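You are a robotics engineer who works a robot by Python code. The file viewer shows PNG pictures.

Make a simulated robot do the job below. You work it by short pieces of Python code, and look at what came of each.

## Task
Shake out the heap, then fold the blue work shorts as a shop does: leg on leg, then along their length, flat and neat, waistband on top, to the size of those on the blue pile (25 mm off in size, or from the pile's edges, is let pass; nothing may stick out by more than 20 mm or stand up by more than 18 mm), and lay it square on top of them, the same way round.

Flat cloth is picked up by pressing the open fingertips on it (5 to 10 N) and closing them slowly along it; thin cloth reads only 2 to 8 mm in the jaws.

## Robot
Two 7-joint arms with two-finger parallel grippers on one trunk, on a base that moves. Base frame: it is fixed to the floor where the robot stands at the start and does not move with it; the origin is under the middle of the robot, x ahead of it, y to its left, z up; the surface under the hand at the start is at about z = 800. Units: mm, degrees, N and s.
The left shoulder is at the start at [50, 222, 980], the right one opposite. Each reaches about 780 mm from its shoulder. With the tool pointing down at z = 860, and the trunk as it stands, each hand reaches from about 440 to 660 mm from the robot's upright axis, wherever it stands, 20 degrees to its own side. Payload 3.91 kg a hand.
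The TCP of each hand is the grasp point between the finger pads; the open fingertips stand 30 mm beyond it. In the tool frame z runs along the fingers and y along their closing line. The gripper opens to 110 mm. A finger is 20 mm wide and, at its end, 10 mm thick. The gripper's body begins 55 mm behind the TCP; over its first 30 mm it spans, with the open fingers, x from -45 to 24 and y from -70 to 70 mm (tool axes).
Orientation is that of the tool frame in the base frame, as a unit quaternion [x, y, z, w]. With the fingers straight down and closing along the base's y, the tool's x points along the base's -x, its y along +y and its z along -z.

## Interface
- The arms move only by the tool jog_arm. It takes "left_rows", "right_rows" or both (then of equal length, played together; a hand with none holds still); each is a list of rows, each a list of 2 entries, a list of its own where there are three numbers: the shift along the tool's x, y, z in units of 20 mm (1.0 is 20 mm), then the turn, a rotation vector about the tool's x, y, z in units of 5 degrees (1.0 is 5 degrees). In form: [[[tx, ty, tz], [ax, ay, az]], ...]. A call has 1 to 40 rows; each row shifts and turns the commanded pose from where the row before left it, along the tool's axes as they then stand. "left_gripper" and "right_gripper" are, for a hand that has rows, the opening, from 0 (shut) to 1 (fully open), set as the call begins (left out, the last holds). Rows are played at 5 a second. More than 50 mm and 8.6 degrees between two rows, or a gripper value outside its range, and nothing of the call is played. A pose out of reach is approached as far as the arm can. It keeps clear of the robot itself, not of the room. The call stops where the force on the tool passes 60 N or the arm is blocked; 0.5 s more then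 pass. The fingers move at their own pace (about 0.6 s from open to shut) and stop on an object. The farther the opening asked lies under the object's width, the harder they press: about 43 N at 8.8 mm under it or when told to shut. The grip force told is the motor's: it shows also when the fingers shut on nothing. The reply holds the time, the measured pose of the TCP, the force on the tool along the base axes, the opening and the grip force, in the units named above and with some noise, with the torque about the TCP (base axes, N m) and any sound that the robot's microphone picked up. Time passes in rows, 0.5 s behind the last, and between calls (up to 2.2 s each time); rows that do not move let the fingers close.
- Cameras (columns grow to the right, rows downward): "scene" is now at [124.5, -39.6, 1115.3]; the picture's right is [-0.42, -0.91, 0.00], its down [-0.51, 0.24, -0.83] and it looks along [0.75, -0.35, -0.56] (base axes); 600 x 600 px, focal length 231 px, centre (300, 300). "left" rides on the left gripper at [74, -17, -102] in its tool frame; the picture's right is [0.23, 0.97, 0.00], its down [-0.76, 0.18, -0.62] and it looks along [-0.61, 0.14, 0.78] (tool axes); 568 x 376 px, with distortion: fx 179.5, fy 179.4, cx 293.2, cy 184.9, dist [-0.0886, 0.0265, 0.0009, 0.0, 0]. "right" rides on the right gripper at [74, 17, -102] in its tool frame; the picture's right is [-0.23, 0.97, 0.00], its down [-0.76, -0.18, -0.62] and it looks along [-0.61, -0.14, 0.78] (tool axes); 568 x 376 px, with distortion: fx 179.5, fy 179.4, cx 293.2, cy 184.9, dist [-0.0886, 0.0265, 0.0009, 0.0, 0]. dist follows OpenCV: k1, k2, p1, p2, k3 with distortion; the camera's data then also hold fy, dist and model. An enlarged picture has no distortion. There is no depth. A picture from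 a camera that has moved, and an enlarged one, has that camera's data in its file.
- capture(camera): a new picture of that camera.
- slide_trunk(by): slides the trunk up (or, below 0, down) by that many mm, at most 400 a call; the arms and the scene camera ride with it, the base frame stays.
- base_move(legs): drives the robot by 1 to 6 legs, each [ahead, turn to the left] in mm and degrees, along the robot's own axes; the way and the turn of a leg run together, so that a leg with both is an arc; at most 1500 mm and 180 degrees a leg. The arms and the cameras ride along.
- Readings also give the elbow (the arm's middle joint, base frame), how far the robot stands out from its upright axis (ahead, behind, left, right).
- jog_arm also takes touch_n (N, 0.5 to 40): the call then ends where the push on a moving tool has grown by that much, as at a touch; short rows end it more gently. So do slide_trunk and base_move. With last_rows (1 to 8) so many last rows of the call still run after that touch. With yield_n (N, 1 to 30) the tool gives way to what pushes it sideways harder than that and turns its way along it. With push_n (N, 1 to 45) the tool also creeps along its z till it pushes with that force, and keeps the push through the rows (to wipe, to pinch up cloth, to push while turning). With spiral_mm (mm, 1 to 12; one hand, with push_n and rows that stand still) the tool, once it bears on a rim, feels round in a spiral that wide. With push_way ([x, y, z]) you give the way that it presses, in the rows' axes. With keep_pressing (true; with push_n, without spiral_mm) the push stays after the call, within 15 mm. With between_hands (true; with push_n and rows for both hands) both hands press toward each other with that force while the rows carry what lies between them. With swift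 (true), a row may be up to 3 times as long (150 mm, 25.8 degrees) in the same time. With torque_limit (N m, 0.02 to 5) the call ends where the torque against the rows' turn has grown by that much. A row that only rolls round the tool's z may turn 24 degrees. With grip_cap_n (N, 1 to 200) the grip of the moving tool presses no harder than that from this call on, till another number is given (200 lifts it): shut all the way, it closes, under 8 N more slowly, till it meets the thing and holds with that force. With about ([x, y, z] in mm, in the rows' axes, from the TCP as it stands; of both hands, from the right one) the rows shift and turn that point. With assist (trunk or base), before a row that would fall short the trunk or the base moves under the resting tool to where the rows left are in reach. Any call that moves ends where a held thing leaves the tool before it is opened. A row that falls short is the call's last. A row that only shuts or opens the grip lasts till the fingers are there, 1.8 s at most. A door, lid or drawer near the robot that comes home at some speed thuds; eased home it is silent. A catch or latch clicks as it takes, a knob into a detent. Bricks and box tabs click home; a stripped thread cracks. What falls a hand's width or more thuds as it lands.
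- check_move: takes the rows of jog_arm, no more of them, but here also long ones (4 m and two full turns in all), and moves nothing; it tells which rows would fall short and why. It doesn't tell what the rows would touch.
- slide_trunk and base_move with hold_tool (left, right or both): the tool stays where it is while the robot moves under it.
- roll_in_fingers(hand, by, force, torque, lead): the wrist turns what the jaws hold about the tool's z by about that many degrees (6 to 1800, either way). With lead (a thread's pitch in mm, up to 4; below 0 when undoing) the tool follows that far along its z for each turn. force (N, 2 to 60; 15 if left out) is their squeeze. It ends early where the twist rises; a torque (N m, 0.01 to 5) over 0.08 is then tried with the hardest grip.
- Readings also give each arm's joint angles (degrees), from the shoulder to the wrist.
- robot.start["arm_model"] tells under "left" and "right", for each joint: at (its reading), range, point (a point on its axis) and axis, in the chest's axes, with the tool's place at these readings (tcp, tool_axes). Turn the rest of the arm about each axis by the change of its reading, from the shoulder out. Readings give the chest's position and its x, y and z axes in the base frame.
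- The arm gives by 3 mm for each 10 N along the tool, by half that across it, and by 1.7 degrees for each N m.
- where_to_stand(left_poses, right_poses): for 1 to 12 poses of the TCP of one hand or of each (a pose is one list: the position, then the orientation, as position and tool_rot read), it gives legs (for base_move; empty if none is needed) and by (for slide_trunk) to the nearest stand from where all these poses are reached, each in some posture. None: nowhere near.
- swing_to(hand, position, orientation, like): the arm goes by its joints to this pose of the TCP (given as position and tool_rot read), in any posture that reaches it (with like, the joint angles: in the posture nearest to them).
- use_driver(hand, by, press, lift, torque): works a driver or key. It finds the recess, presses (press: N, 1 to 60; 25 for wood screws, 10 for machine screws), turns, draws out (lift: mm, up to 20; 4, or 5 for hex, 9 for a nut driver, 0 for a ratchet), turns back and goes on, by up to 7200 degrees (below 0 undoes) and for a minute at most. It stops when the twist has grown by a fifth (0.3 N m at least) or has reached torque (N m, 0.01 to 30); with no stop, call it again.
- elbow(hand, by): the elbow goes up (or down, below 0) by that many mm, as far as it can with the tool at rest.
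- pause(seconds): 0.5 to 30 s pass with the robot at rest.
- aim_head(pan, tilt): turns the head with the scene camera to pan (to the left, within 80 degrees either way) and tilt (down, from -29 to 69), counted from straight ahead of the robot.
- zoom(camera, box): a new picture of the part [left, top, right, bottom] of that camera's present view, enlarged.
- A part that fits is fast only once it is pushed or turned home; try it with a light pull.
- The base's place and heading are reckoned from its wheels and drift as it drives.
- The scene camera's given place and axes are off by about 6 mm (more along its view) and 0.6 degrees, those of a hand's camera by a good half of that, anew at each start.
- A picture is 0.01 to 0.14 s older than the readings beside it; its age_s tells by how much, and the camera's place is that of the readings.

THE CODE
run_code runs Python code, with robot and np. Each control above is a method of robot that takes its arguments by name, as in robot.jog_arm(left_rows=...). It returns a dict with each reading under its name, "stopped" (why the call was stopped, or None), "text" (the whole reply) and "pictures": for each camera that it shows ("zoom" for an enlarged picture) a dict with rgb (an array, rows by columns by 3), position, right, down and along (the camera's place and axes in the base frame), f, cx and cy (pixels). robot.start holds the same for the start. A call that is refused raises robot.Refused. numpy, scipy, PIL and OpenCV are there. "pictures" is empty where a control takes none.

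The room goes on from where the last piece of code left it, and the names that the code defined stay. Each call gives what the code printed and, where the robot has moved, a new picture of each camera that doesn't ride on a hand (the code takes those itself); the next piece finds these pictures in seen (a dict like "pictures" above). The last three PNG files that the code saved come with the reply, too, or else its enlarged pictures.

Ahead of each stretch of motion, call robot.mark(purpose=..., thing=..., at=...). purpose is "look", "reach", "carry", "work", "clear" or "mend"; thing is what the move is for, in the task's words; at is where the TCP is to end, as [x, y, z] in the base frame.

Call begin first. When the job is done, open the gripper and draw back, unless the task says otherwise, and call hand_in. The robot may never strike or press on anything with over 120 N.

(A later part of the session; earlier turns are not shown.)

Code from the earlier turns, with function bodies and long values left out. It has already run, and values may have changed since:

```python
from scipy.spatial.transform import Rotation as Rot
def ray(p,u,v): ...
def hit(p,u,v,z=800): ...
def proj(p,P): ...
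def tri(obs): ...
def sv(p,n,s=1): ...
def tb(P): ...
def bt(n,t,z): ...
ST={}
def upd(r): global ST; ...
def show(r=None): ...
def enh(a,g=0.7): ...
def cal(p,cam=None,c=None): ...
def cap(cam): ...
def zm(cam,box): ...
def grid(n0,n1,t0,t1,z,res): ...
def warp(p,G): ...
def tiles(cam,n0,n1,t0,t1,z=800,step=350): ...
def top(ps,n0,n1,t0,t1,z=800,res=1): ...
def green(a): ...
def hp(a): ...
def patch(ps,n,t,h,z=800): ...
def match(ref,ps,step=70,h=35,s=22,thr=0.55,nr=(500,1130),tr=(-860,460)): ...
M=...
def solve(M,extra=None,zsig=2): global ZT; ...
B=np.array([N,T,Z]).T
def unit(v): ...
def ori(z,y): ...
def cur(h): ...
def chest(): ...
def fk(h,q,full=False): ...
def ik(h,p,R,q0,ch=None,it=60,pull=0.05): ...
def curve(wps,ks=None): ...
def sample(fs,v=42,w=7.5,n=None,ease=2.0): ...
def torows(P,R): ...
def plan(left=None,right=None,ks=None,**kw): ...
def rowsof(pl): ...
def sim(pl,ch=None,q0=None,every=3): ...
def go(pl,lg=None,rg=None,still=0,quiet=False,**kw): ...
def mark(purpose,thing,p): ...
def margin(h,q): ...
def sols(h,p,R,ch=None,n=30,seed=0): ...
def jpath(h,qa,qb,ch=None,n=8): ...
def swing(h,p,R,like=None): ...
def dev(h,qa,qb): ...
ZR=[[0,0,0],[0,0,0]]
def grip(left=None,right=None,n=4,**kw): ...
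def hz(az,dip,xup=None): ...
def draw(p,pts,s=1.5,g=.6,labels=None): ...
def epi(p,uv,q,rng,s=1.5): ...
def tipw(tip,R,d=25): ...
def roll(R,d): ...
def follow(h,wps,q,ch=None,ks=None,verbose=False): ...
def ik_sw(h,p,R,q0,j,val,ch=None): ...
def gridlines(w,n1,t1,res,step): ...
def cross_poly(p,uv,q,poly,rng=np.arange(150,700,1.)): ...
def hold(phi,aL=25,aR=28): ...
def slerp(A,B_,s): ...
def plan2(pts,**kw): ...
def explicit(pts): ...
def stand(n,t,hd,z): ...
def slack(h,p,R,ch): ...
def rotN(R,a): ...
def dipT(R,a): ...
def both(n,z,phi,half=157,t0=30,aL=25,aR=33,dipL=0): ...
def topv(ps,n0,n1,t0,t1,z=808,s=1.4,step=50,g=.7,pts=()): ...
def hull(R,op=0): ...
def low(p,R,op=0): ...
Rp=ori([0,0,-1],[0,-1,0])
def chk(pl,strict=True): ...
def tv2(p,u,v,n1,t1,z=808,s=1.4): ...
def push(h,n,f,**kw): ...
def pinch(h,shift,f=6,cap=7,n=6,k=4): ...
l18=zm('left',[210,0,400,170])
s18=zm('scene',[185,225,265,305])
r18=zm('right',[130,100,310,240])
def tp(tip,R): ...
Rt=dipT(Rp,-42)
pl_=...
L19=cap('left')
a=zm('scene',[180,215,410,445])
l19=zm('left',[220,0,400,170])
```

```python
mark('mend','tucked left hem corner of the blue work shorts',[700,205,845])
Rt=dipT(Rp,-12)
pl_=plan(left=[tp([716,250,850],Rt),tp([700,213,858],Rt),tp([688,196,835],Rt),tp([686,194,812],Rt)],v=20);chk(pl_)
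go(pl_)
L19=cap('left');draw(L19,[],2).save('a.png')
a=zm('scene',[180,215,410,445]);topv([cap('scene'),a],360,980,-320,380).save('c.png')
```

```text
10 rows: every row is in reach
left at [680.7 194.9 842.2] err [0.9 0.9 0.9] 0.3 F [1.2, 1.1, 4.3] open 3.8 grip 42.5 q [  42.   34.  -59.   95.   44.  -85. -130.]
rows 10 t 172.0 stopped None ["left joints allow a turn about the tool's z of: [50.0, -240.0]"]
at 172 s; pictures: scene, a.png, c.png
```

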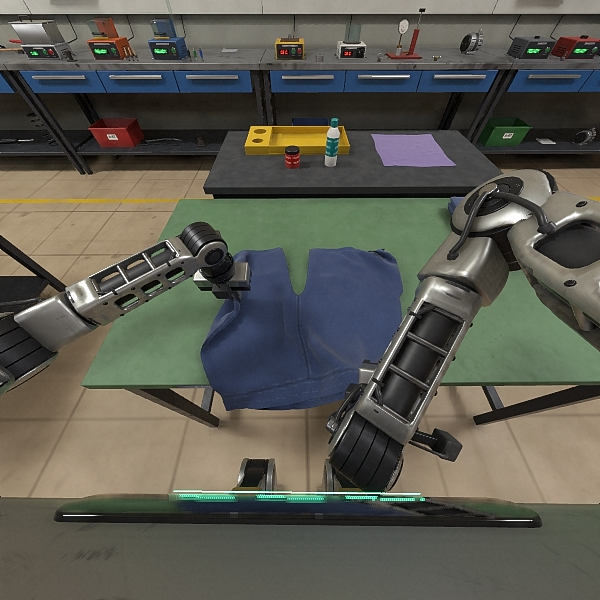

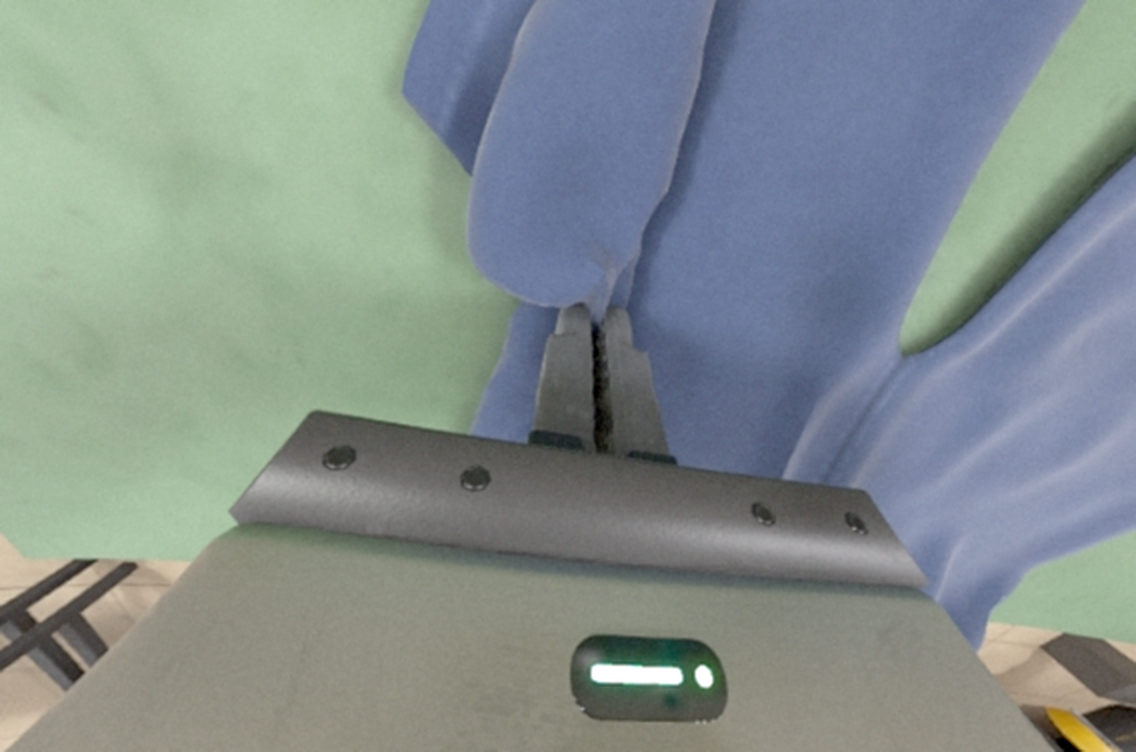

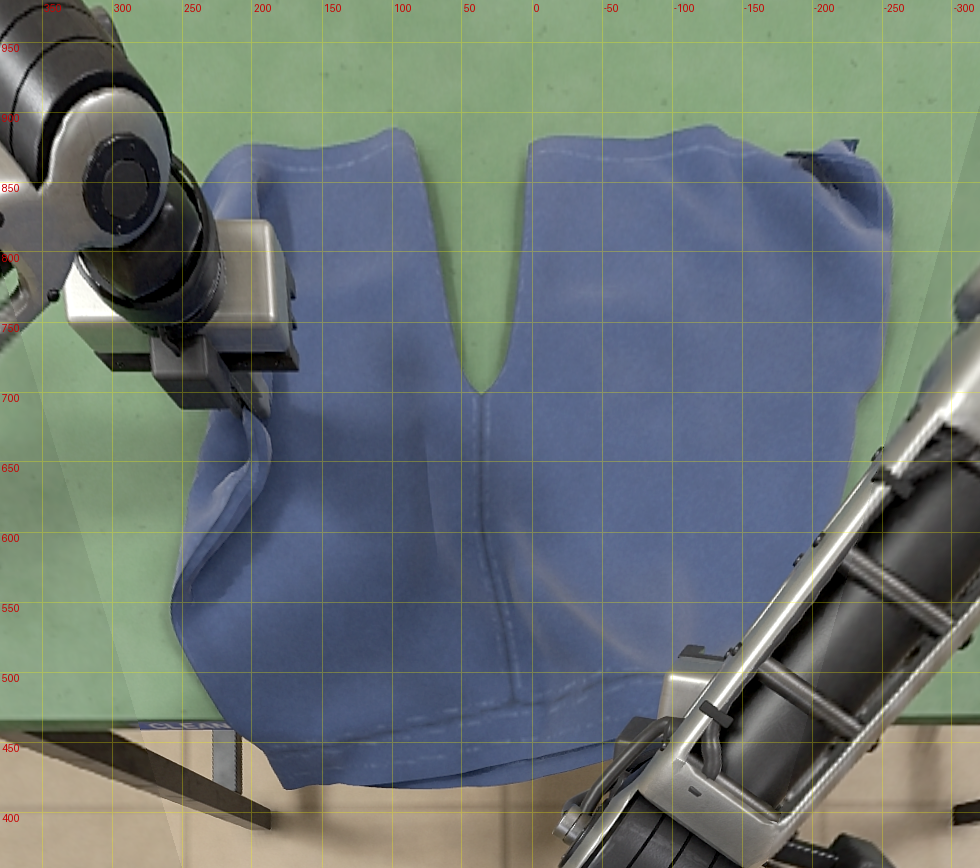

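```python
print([tb(hit(L19,u/2,v/2,805)).round(0) for u,v in((402,93),(428,0),(470,172))])
mark('mend','tucked left hem corner of the blue work shorts',[775,250,880])
pL,RL=cur('left')
go(plan(left=[(pL+[0,3,8],RL),(pL+[10,10,45],RL),([770,252,888],Rp)],v=22,ease=3),lg=0.36)
L20=cap('left');draw(L20,[],2).save('a.png')
l20=zm('left',[190,0,400,170])
topv([L20,l20],680,900,130,370,z=805,s=4,step=20).save('b.png')
```

```text
[array([751., 273., 805.]), array([778., 266., 805.]), array([731., 248., 805.])]
left at [769.4 251.3 887.5] err [-0.6 -0.7 -0.5] 0.3 F [0.8, -0.1, 3.3] open 39.7 grip 0.0 q [  59.   26.  -56.   61.   57.  -92. -154.]
rows 10 t 174.6 stopped None ["left joints allow a turn about the tool's z of: [20.0, -360.0]"]
at 175 s; pictures: scene, a.png, b.png
```

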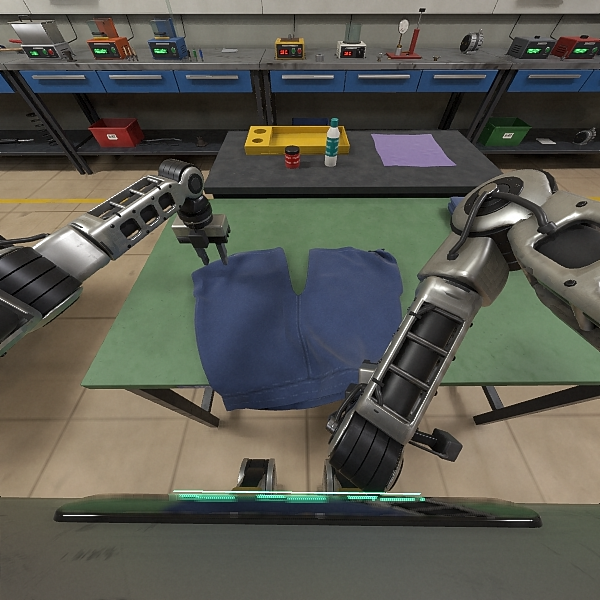

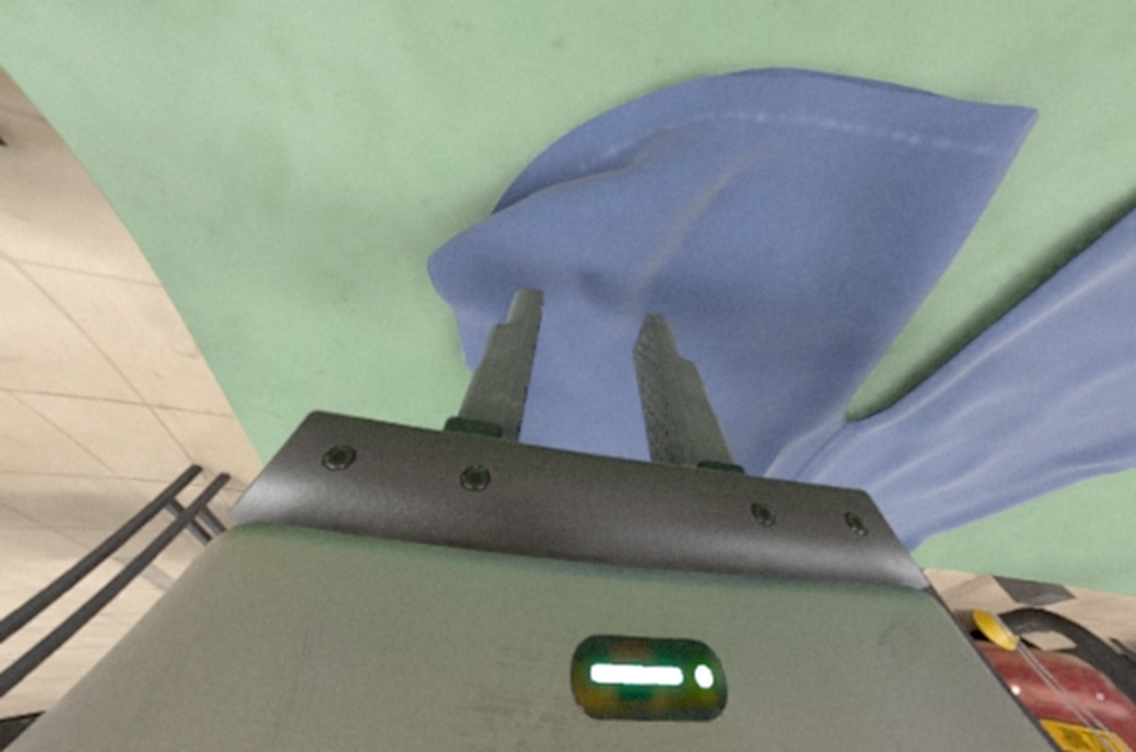

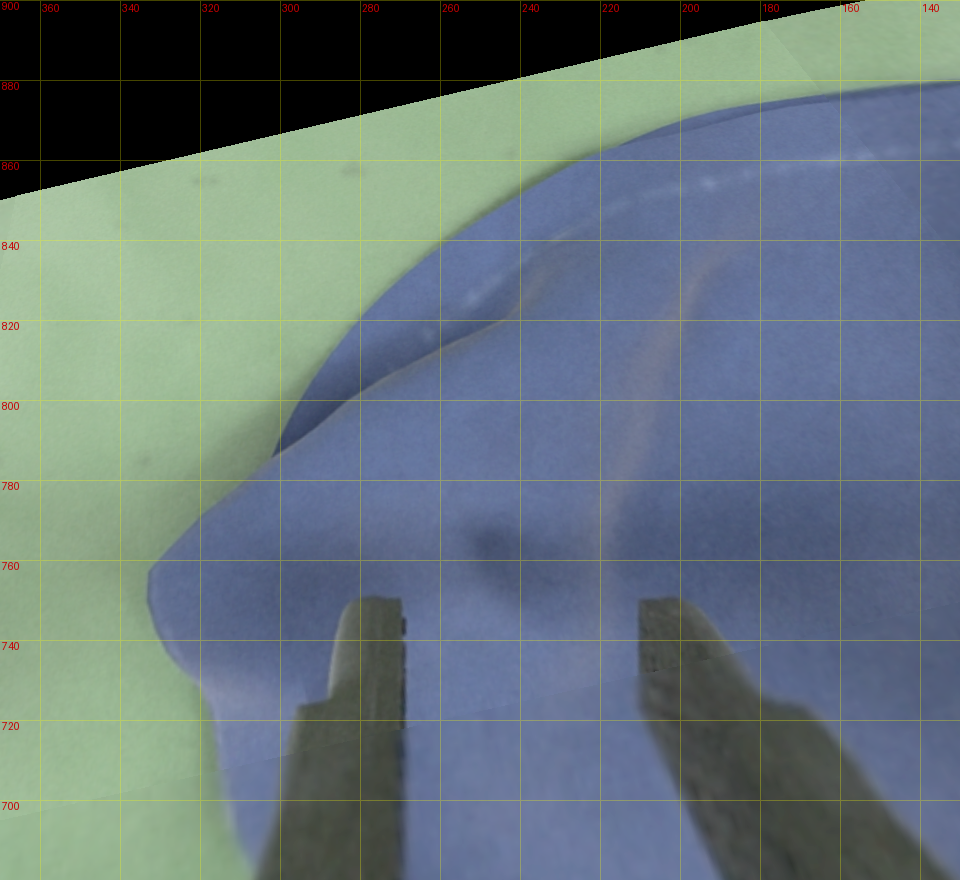

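```python
def match2(ref,ps,cs,h=30,s=12,thr=0.6):
    out=[]
    for n,t in cs: out+=match(ref,ps,step=1000,h=h,s=s,thr=thr,nr=(n,n+1),tr=(t,t+1))
    return out
TS=tiles('scene',460,1160,-620,500,step=380)
TL=[cap('left'),zm('left',[0,0,260,200]),zm('left',[150,0,420,120]),zm('left',[380,0,568,160])]
TR=[cap('right'),zm('right',[130,0,330,130]),zm('right',[220,0,380,200])]
mL=match2(TS,TL,[(n,t) for n in range(520,960,35) for t in range(200,470,35)]);mR=match2(TS,TR,[(n,t) for n in range(505,900,35) for t in range(-480,-200,35)])
print(len(mL),np.median([x[4][2:] for x in mL],0) if mL else '',len(mR),np.median([x[4][2:] for x in mR],0) if mR else '')
fl=zm('left',[245,130,355,203]);fr=zm('right',[240,115,350,188])
def toolpts(h,pts): p,R=cur(h);return [p+R@np.array(x,float) for x in pts]
o=ST['left_opening']/2
draw(fl,toolpts('left',[(10,o,30),(10,-o,30),(-10,o,30),(-10,-o,30),(10,o+10,30),(10,-o-10,30)]),2).save('a.png')
draw(fr,toolpts('right',[(10,1.6,30),(10,-1.6,30),(10,11.6,30),(10,-11.6,30)]),2).save('b.png')
```

```text
4 [-4.09937509 -6.95378157  0.73539042] 1 [-5.80149731 -3.15733363  0.812805  ]
at 175 s; pictures: a.png, b.png
```

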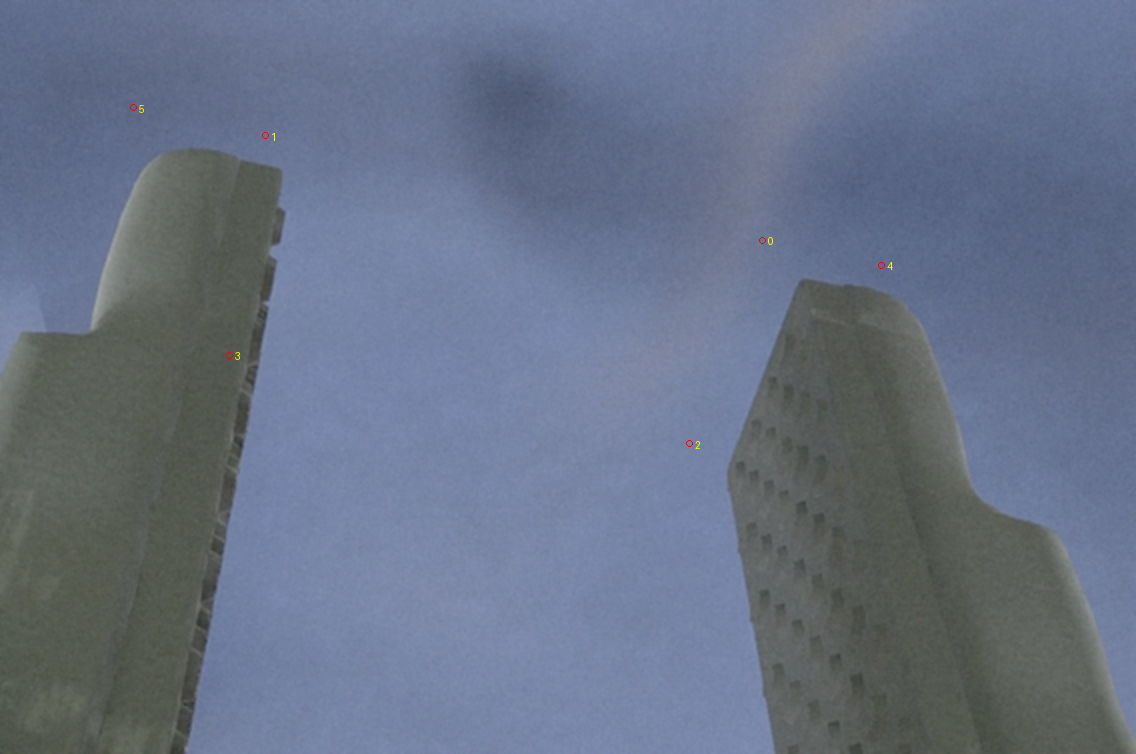

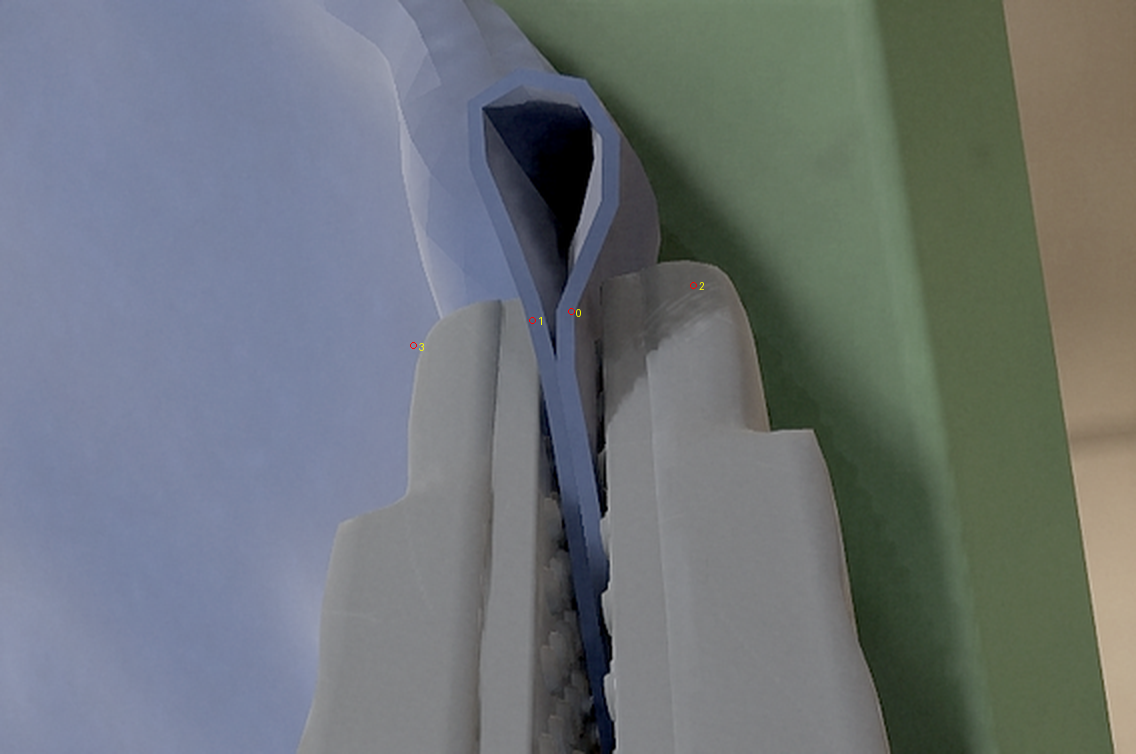

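```python
FC=[(fl['raw'],np.array([541,224.5])/2,B@toolpts('left',[(9.7,0,30)])[0]),(fl['raw'],np.array([728,465])/2,B@toolpts('left',[(-9.7,o+0.9,30)])[0]),(fr['raw'],np.array([564,290])/2,B@toolpts('right',[(9.7,0,30)])[0])]
def extra(cc):
    r=[]
    for p,uv,P in FC:
        q=cc(p);dd=ray(q,*uv);r+=list(np.cross(P-q['position'],dd)/0.25)
    return r
mL=match2(TS,TL,[(n,t) for n in range(520,960,25) for t in range(200,470,25)],h=25,s=12,thr=0.55);mR=match2(TS,TR,[(n,t) for n in range(505,900,25) for t in range(-480,-200,25)],h=25,s=12,thr=0.55)
print([np.round(x[4],1).tolist() for x in mL+mR])
ZT0=800
solve(M+mL+mR,extra,zsig=0.7)
L20=cap('left');l20=zm('left',[190,20,400,170])
topv([L20,l20],720,900,170,370,z=804,s=5,step=10).save('b.png')
```

```text
[[670.0, 400.0, -4.7, -6.1, 0.7], [670.0, 425.0, -4.7, -6.5, 0.8], [670.0, 450.0, -3.8, -6.4, 0.7], [695.0, 400.0, -4.2, -6.7, 0.7], [695.0, 450.0, -4.4, -8.0, 0.6], [720.0, 375.0, -4.1, -6.8, 0.8], [720.0, 400.0, -4.1, -6.8, 0.8], [745.0, 375.0, -4.4, -6.8, 0.7], [745.0, 400.0, -5.5, -7.0, 0.7], [830.0, -305.0, -5.4, -3.4, 0.6], [880.0, -330.0, -6.0, -3.0, 0.7], [880.0, -305.0, -6.6, -4.9, 0.6]]
scene [ 0.86  4.87 14.57  0.92 -0.27 -0.48]
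left [-1.17 -2.96  2.89  0.12 -0.02  0.03]
right [-1.61  4.14  1.49 -0.1  -0.36 -0.36]
z 800.5220546250624 median res mm 0.18655977642612243 0.5101215396046086
at 175 s; pictures: b.png
```

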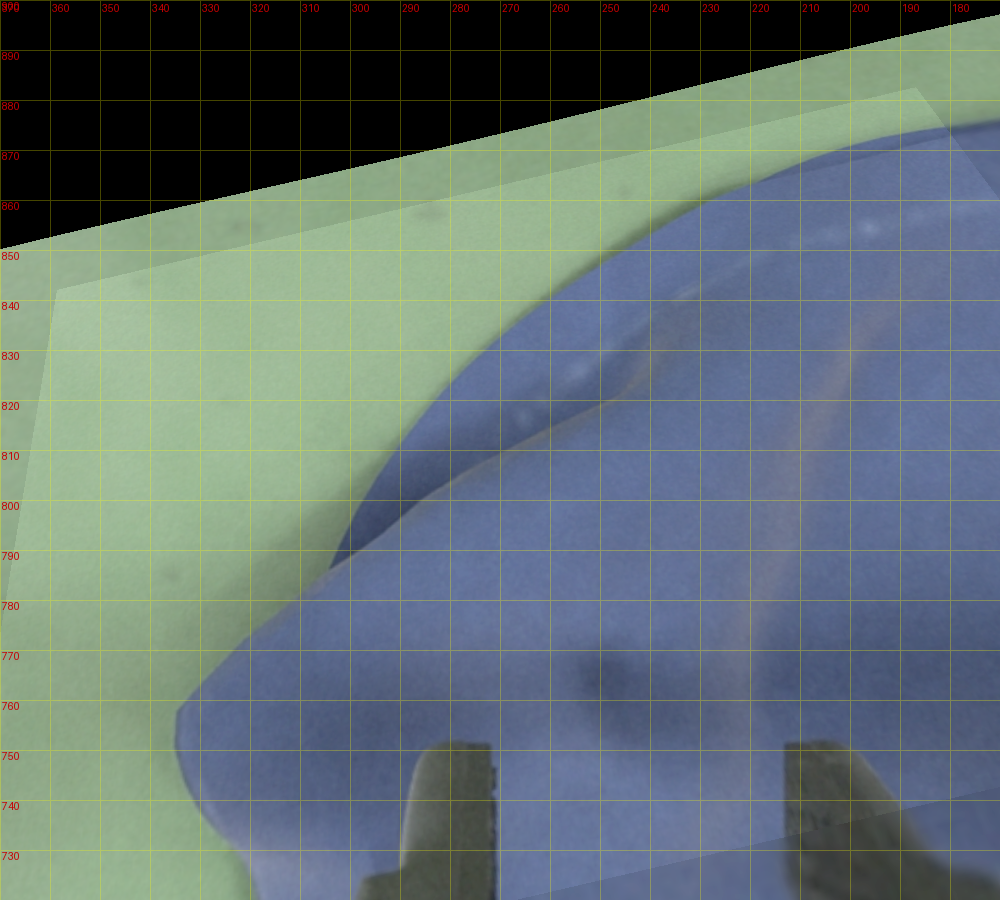

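```python
def emu(h,p,R,dhd=0,dz=0,dn=0,dt=0):
    "pose in the present stand that equals (p,R) seen from the changed stand"
    c,Rc=chest();Q=Rot.from_euler('z',-dhd,degrees=True).as_matrix()
    return c+Q@(np.array(p,float)-c-[dn,dt,dz]),Q@R
for dz in(0,-70):
    pl_=plan(left=[emu('left',*cur('left'),-35*s,dz*s) for s in(.33,.66,1)],right=[emu('right',*cur('right'),-35*s,dz*s) for s in(.33,.66,1)],ks=[0,.33,.66,1])
    chk(pl_,False);print(sim(pl_,every=99))
```

```text
11 rows: every row is in reach
left 0 [769. 251. 888.] [  60.   26.  -59.   61.   59.  -91. -153.] 0.0 0.0 [ 505.  368. 1083.]
left 11 [541. 534. 888.] [  39.   90.  -65.   97.   87.  -65. -137.] 0.0 0.0 [ 280.  550. 1201.]
right 0 [ 448. -118.  879.] [  80.    2. -138.  135.   48. -110.   64.] 0.0 0.0 [ 547. -194. 1145.]
right 11 [490.  47. 879.] [  80.  -10. -129.  120.   34. -101.   26.] 0.0 0.0 [ 540. -128. 1146.]
{'left': array([  39.14700441,   90.11254335,  -64.56005761,   96.78302519,   86.93545286,  -64.52137708, -136.98724675]), 'right': array([  79.9025885 ,   -9.88462691, -128.58980748,  119.8098415 ,   34.31931939, -101.15628185,   26.47009133])}
11 rows: every row is in reach
left 0 [769. 251. 888.] [  60.   26.  -59.   61.   59.  -91. -153.] 0.0 0.0 [ 505.  368. 1083.]
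left 11 [541. 534. 958.] [  48.   95.  -63.  101.   91.  -75. -137.] 0.0 0.0 [ 262.  551. 1222.]
right 0 [ 448. -118.  879.] [  80.    2. -138.  135.   48. -110.   64.] 0.0 0.0 [ 547. -194. 1145.]
right 11 [490.  47. 949.] [  97.  -13. -122.  128.   50.  -99.   31.] 0.0 0.0 [ 542. -113. 1231.]
{'left': array([  47.91804574,   95.10715335,  -62.70357559,  101.29578008,   90.5833954 ,  -74.70764885, -137.3783384 ]), 'right': array([  96.50453135,  -12.57480254, -121.5152534 ,  128.11315545,   49.5609485 ,  -98.52576199,   31.08699293])}
at 175 s; pictures: scene
```

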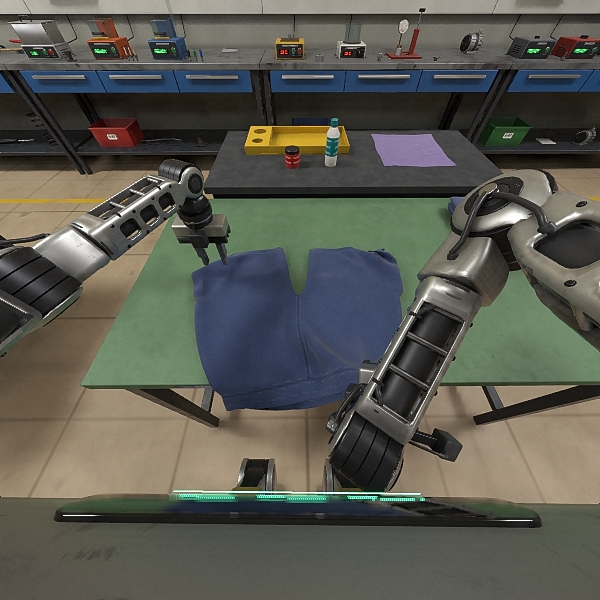

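```python
mark('reach','tucked left hem corner of the blue work shorts',cur('left')[0])
r=upd(robot.base_move(legs=[[0,-35]],hold_tool='both'));show();print([x for x in r['text'].split('\n') if x.split(':')[0] not in robot.start])
upd(robot.aim_head(pan=28,tilt=55))
L20=cap('left');l20=zm('left',[190,20,400,170])
topv([L20,l20],720,900,170,370,z=804,s=5,step=10).save('b.png')
```

```text
t 180.7 stopped None
left ntz [767.  257.1 887. ] rot [0.98, -0.2, 0.002, -0.001] F [0.5, -0.7, 2.6] open 39.7 grip 0.1 q [17.1, 90.1, -42.5, 96.9, 86.6, -64.8, -137.0] elb [ 561.  417. 1201.]
right ntz [ 449.1 -115.8  878.7] rot [-0.452, 0.808, -0.378, 0.005] F [-2.0, 1.0, -1.2] open 3.2 grip 42.8 q [86.4, -15.1, -132.3, 119.9, 39.8, -95.9, 33.4] elb [ 404. -266. 1178.]
base nt [209.  29.] -58.2 chest [202.8, -53.8, 1209.0] out [400.0, 290.0, 590.0, 290.0] head [0.0, 55.0]
[]
at 182 s; pictures: scene, b.png
```

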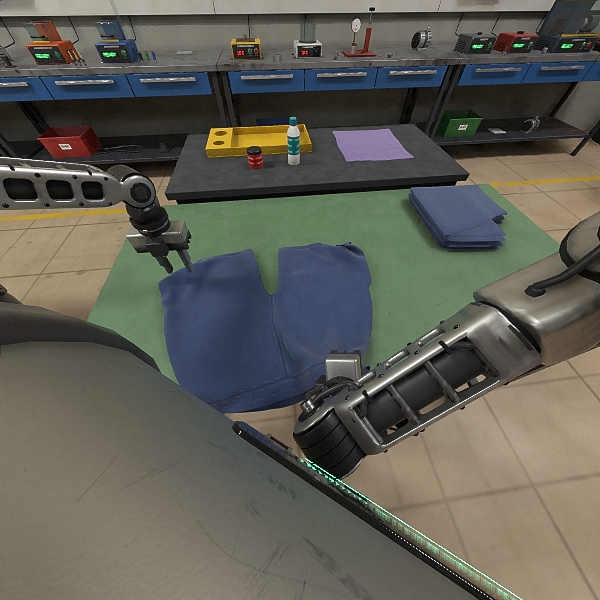

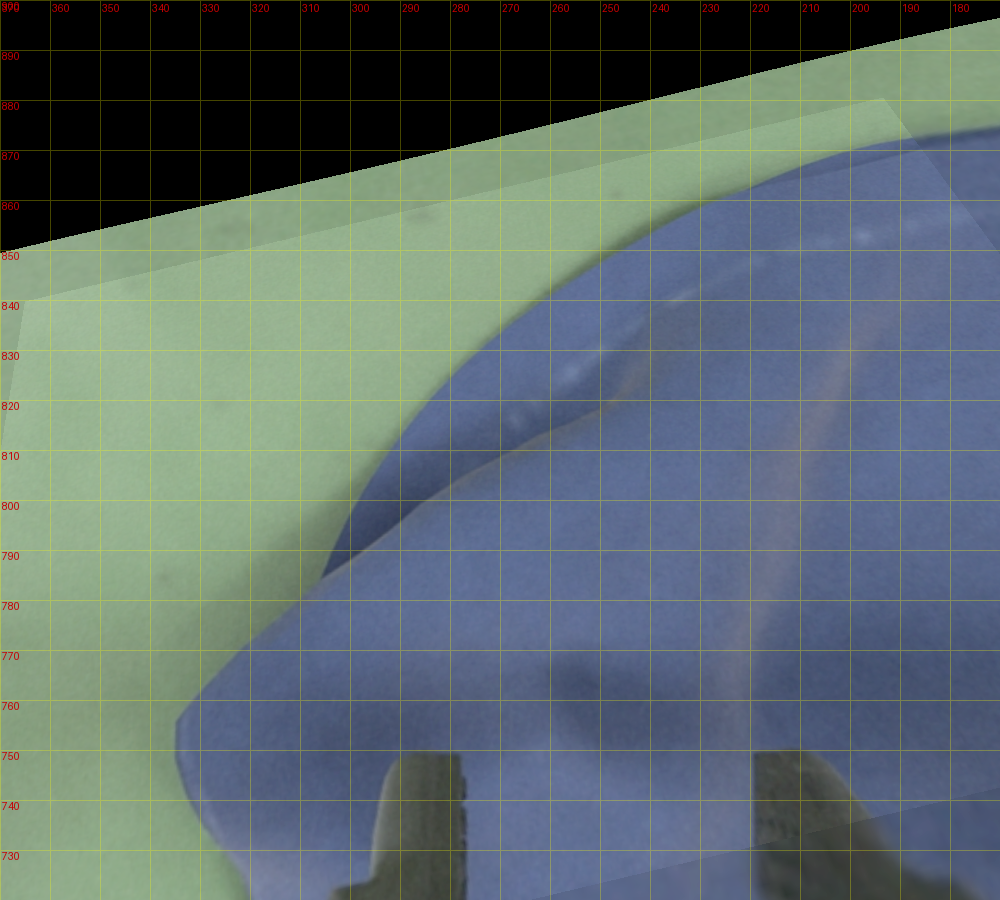

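```python
def rotZ(R,a): return Rot.from_euler('z',a,degrees=True).as_matrix()@R
Rw=rotZ(Rp,-22);u=-Rw[:,1];print(u)
def fin(n,t,z): return (np.array([n,t,z])+24.8*u,Rw)
pl_=plan(left=[fin(816,272,868),fin(819.5,274.5,848),fin(819.5,274.5,834)],v=20);chk(plan(left=[fin(816,272,868),fin(819.5,274.5,834),fin(878,290,834)]))
mark('mend','tucked left hem corner of the blue work shorts',fin(878,290,833)[0])
go(pl_)
push('left',2,5)
L21=cap('left');draw(L21,[],2).save('a.png')
```

```text
[ 0.37460659  0.92718385 -0.        ]
8 rows: left hand would fall short: row 5, 6, 7, 8 (row 5: joint 7 at its end (1 is at the shoulder); short by 12.0 mm and 1.0 degrees; another posture of the arm reaches the last pose; with assist the robot looks for a place from which the rows are in reach)
Traceback (most recent call last):
  File "code90", line 5, in <module>
    pl_=plan(left=[fin(816,272,868),fin(819.5,274.5,848),fin(819.5,274.5,834)],v=20);chk(plan(left=[fin(816,272,868),fin(819.5,274.5,834),fin(878,290,834)]))
                                                                                     ~~~^^^^^^^^^^^^^^^^^^^^^^^^^^^^^^^^^^^^^^^^^^^^^^^^^^^^^^^^^^^^^^^^^^^^^
  File "code75", line 5, in chk
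    if strict and 'every row is in reach' not in r['text']: raise RuntimeError('falls short')
                                                            ^^^^^^^^^^^^^^^^^^^^^^^^^^^^^^^^^
RuntimeError: falls short
at 182 s; pictures: scene
```

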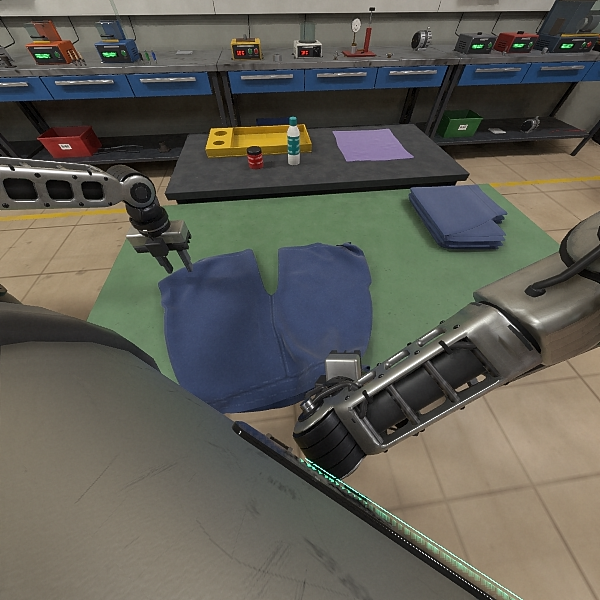

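```python
def fin(n,t,z,a_): R=rotZ(Rp,a_);return (np.array([n,t,z])-24.8*R[:,1],R)
down=[fin(815,271,868,-14),fin(819.5,274.5,848,-17),fin(819.5,274.5,834,-17)]
slide=[fin(848,287,834,-2),fin(879,290,834,14)]
chk(plan(left=down+slide))
mark('mend','tucked left hem corner of the blue work shorts',slide[-1][0])
go(plan(left=down,v=20))
push('left',2,5)
L21=cap('left');draw(L21,[],2).save('a.png')
```

```text
9 rows: every row is in reach
left at [826.7 298.9 833.8] err [-0.1  0.7 -0.2] 0.2 F [0.0, -0.9, 2.9] open 39.7 grip 0.0 q [  21.   76.  -41.   71.   83.  -68. -172.]
rows 8 t 183.9 stopped None ["left joints allow a turn about the tool's z of: [0.0, -340.0]"]
push left [826.6 298.9 833.1] [0.13, -0.97, 2.33] [0.4, -1.5, 2.0] None
at 185 s; pictures: scene, a.png
```

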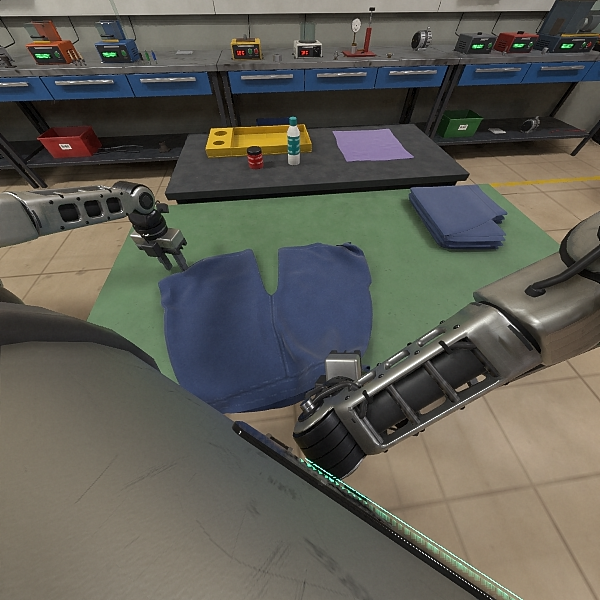

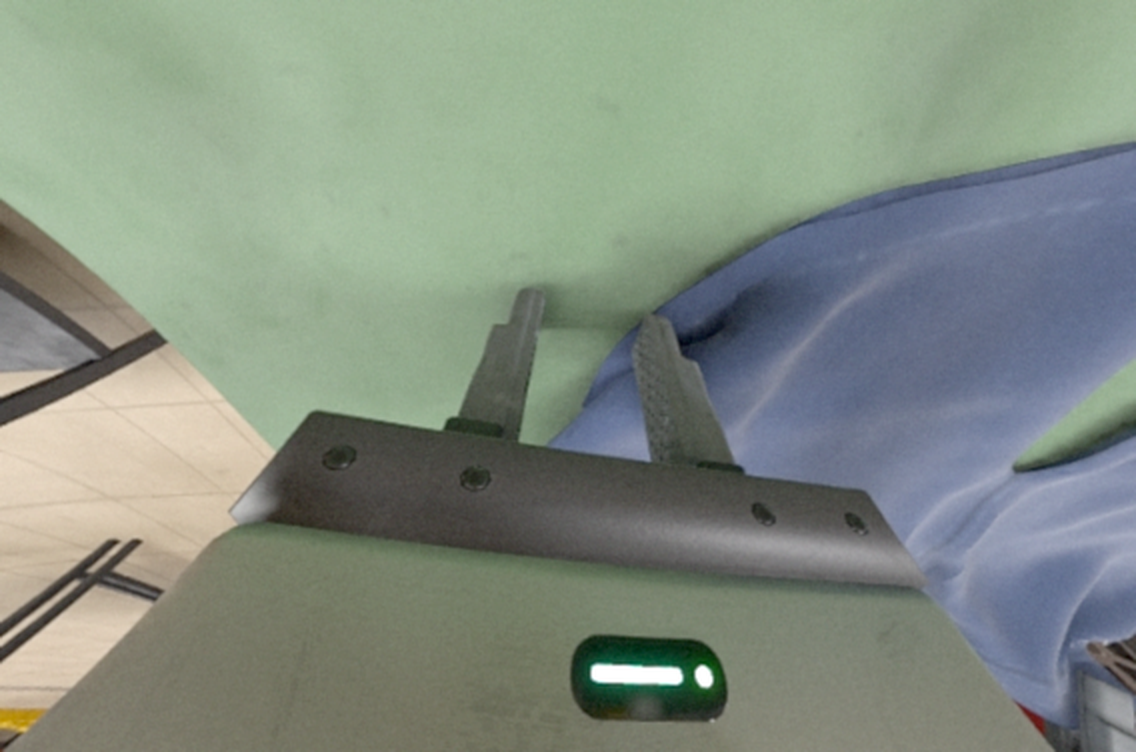

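```python
z0=cur('left')[0][2]
slide=[fin(848,287,z0,-2),fin(879,290,z0,14)]
pl_=plan(left=slide,v=11,ease=1.5)
rows=[ZR]*2+rowsof(pl_)['left_rows']
r=upd(robot.jog_arm(left_rows=rows,push_n=6.5));print(cur('left')[0].round(1),ST['left_ft_force'],r['stopped'])
L21=cap('left');draw(L21,[],2).save('a.png')
a=zm('scene',[135,200,385,430]);topv([cap('scene'),a],360,980,-320,380).save('c.png')
```

```text
[873.1 312.5 831.5] [-3.4, 1.1, 5.7] None
at 187 s; pictures: scene, a.png, c.png
```

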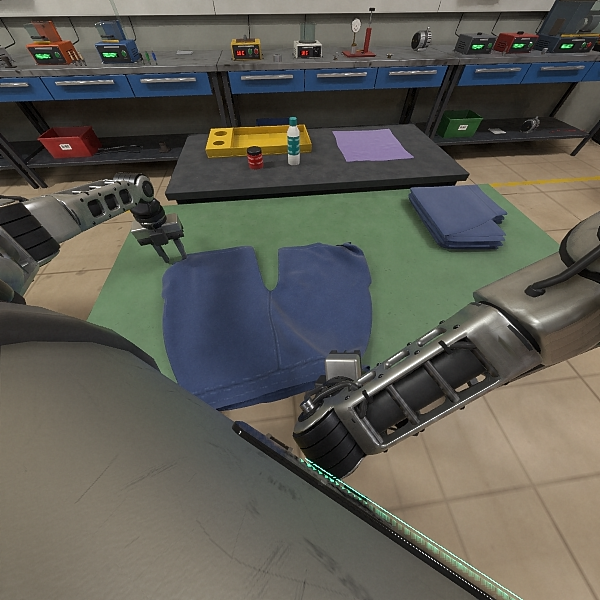

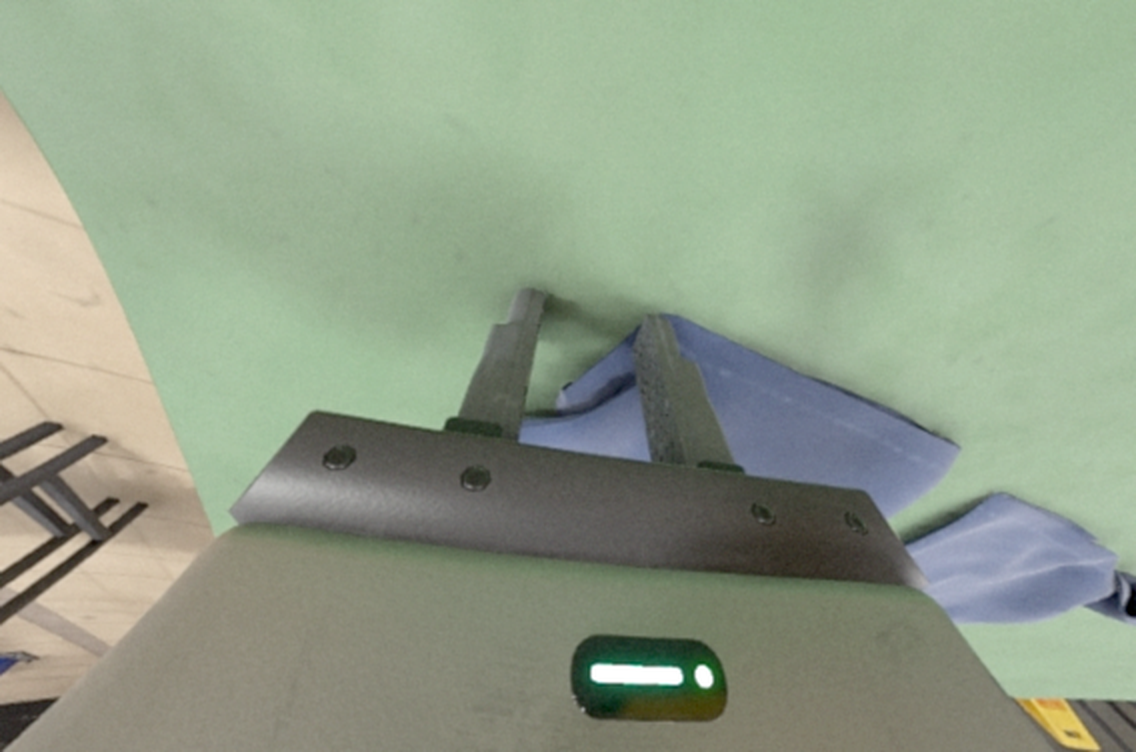

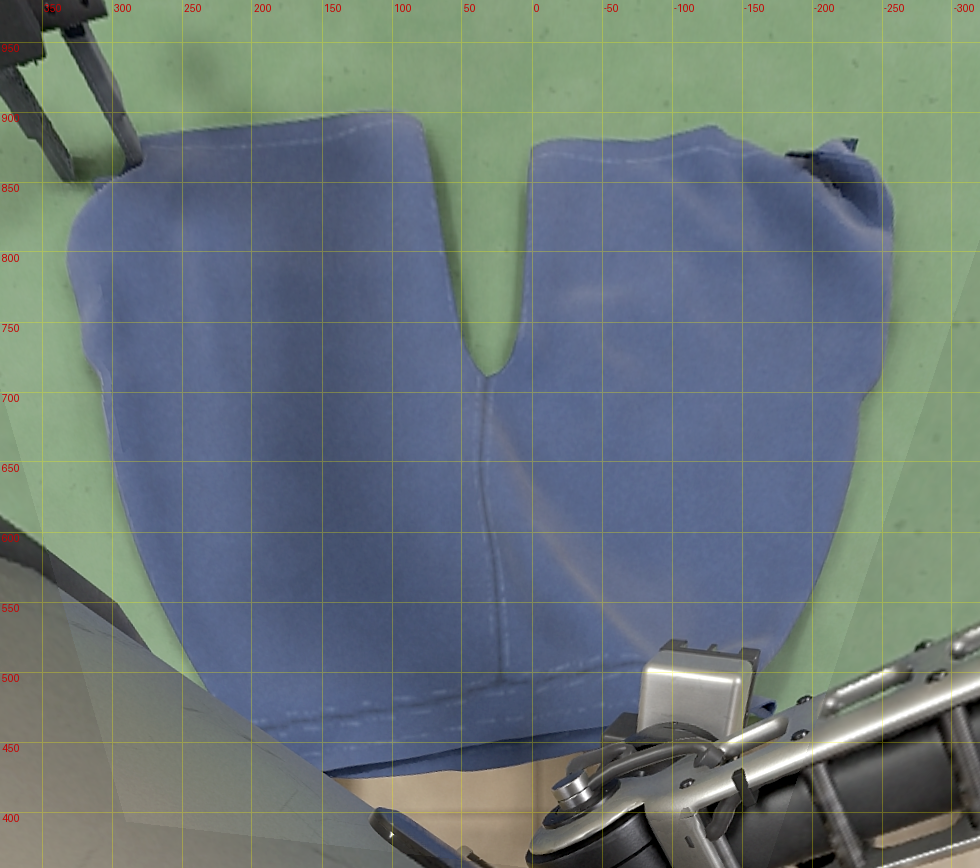

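```python
l21=zm('left',[240,130,380,225]);draw(l21,[],2,.6).save('a.png')
topv([L21,l21],780,910,240,370,z=805,s=7,step=10).save('b.png')
s21=zm('scene',[145,235,205,295]);draw(s21,[],1.3,.6).save('c.png')
```

```text
at 187 s; pictures: a.png, b.png, c.png
```

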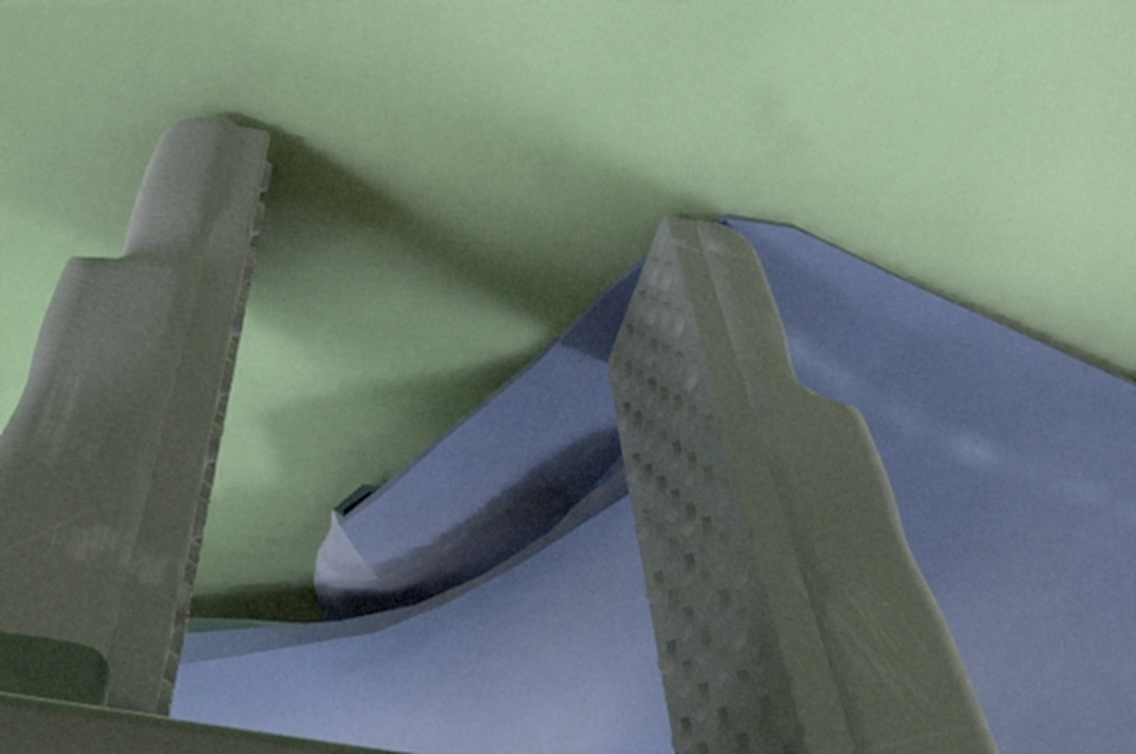

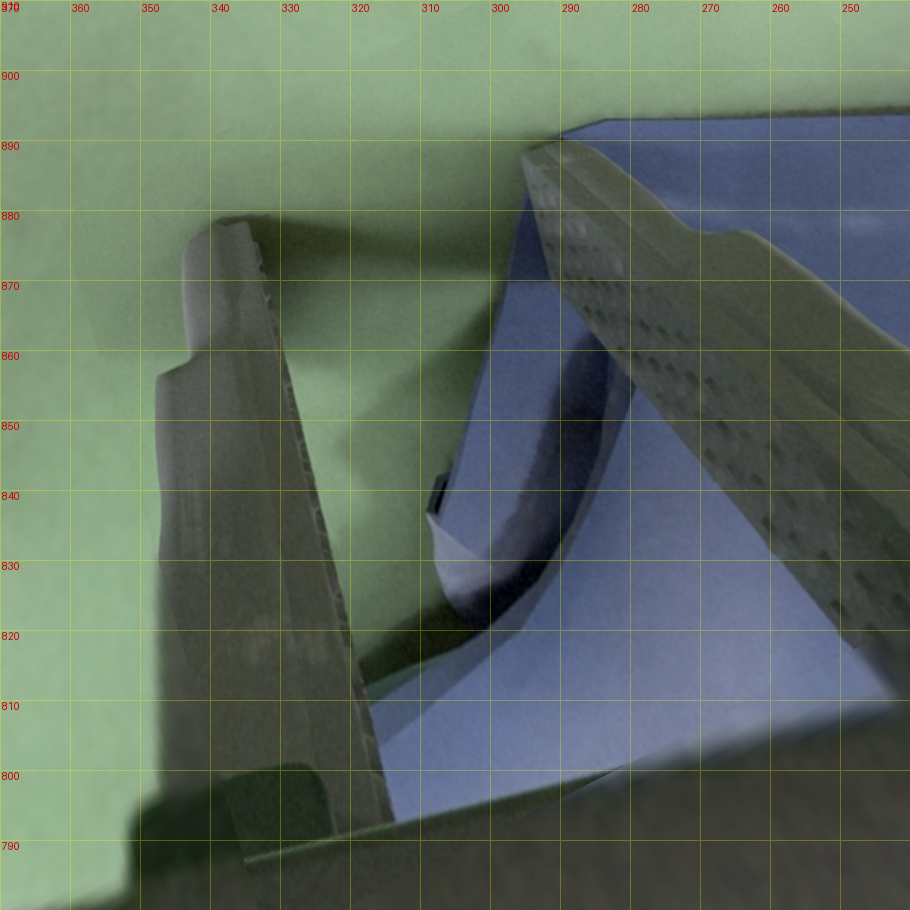

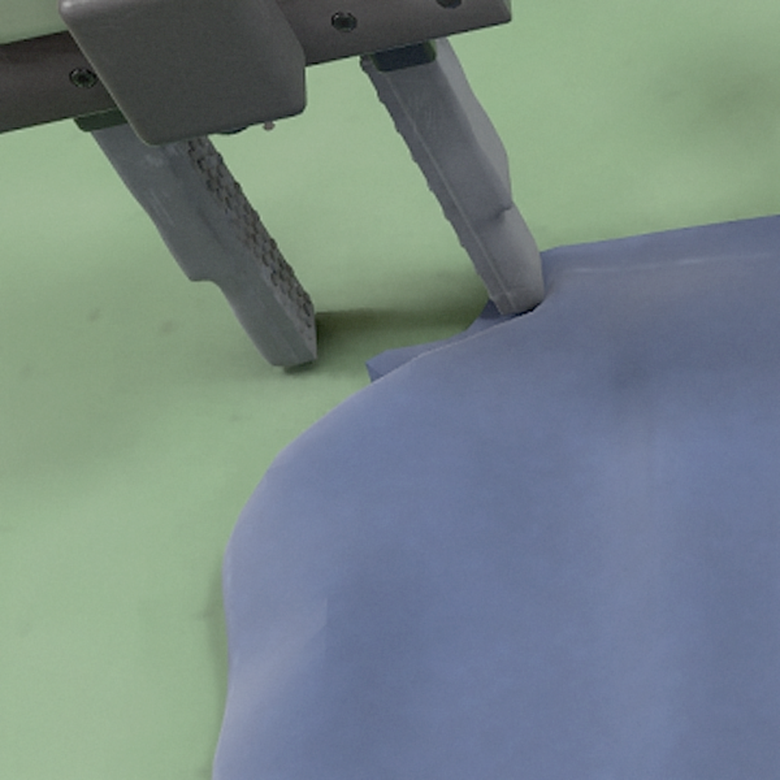

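```python
pL,RL=cur('left')
go(plan(left=[(pL+[0,2,14],RL),fin(862,300,868,0)],v=16))
L21=cap('left');l21=zm('left',[200,70,400,215]);draw(l21,[],2,.6).save('a.png')
topv([L21,l21],760,910,220,370,z=805,s=6,step=10).save('b.png')
s21=zm('scene',[145,235,205,295]);draw(s21,[],1.3,.6).save('c.png')
```

```text
left at [861.4 324.8 865.6] err [-0.6  0.  -2.4] 0.4 F [0.4, -0.3, 1.5] open 39.7 grip 0.0 q [  29.   73.  -38.   60.   81.  -76. -164.]
rows 6 t 188.7 stopped None ["left joints allow a turn about the tool's z of: [0.0, -340.0]"]
at 189 s; pictures: scene, a.png, b.png, c.png
```

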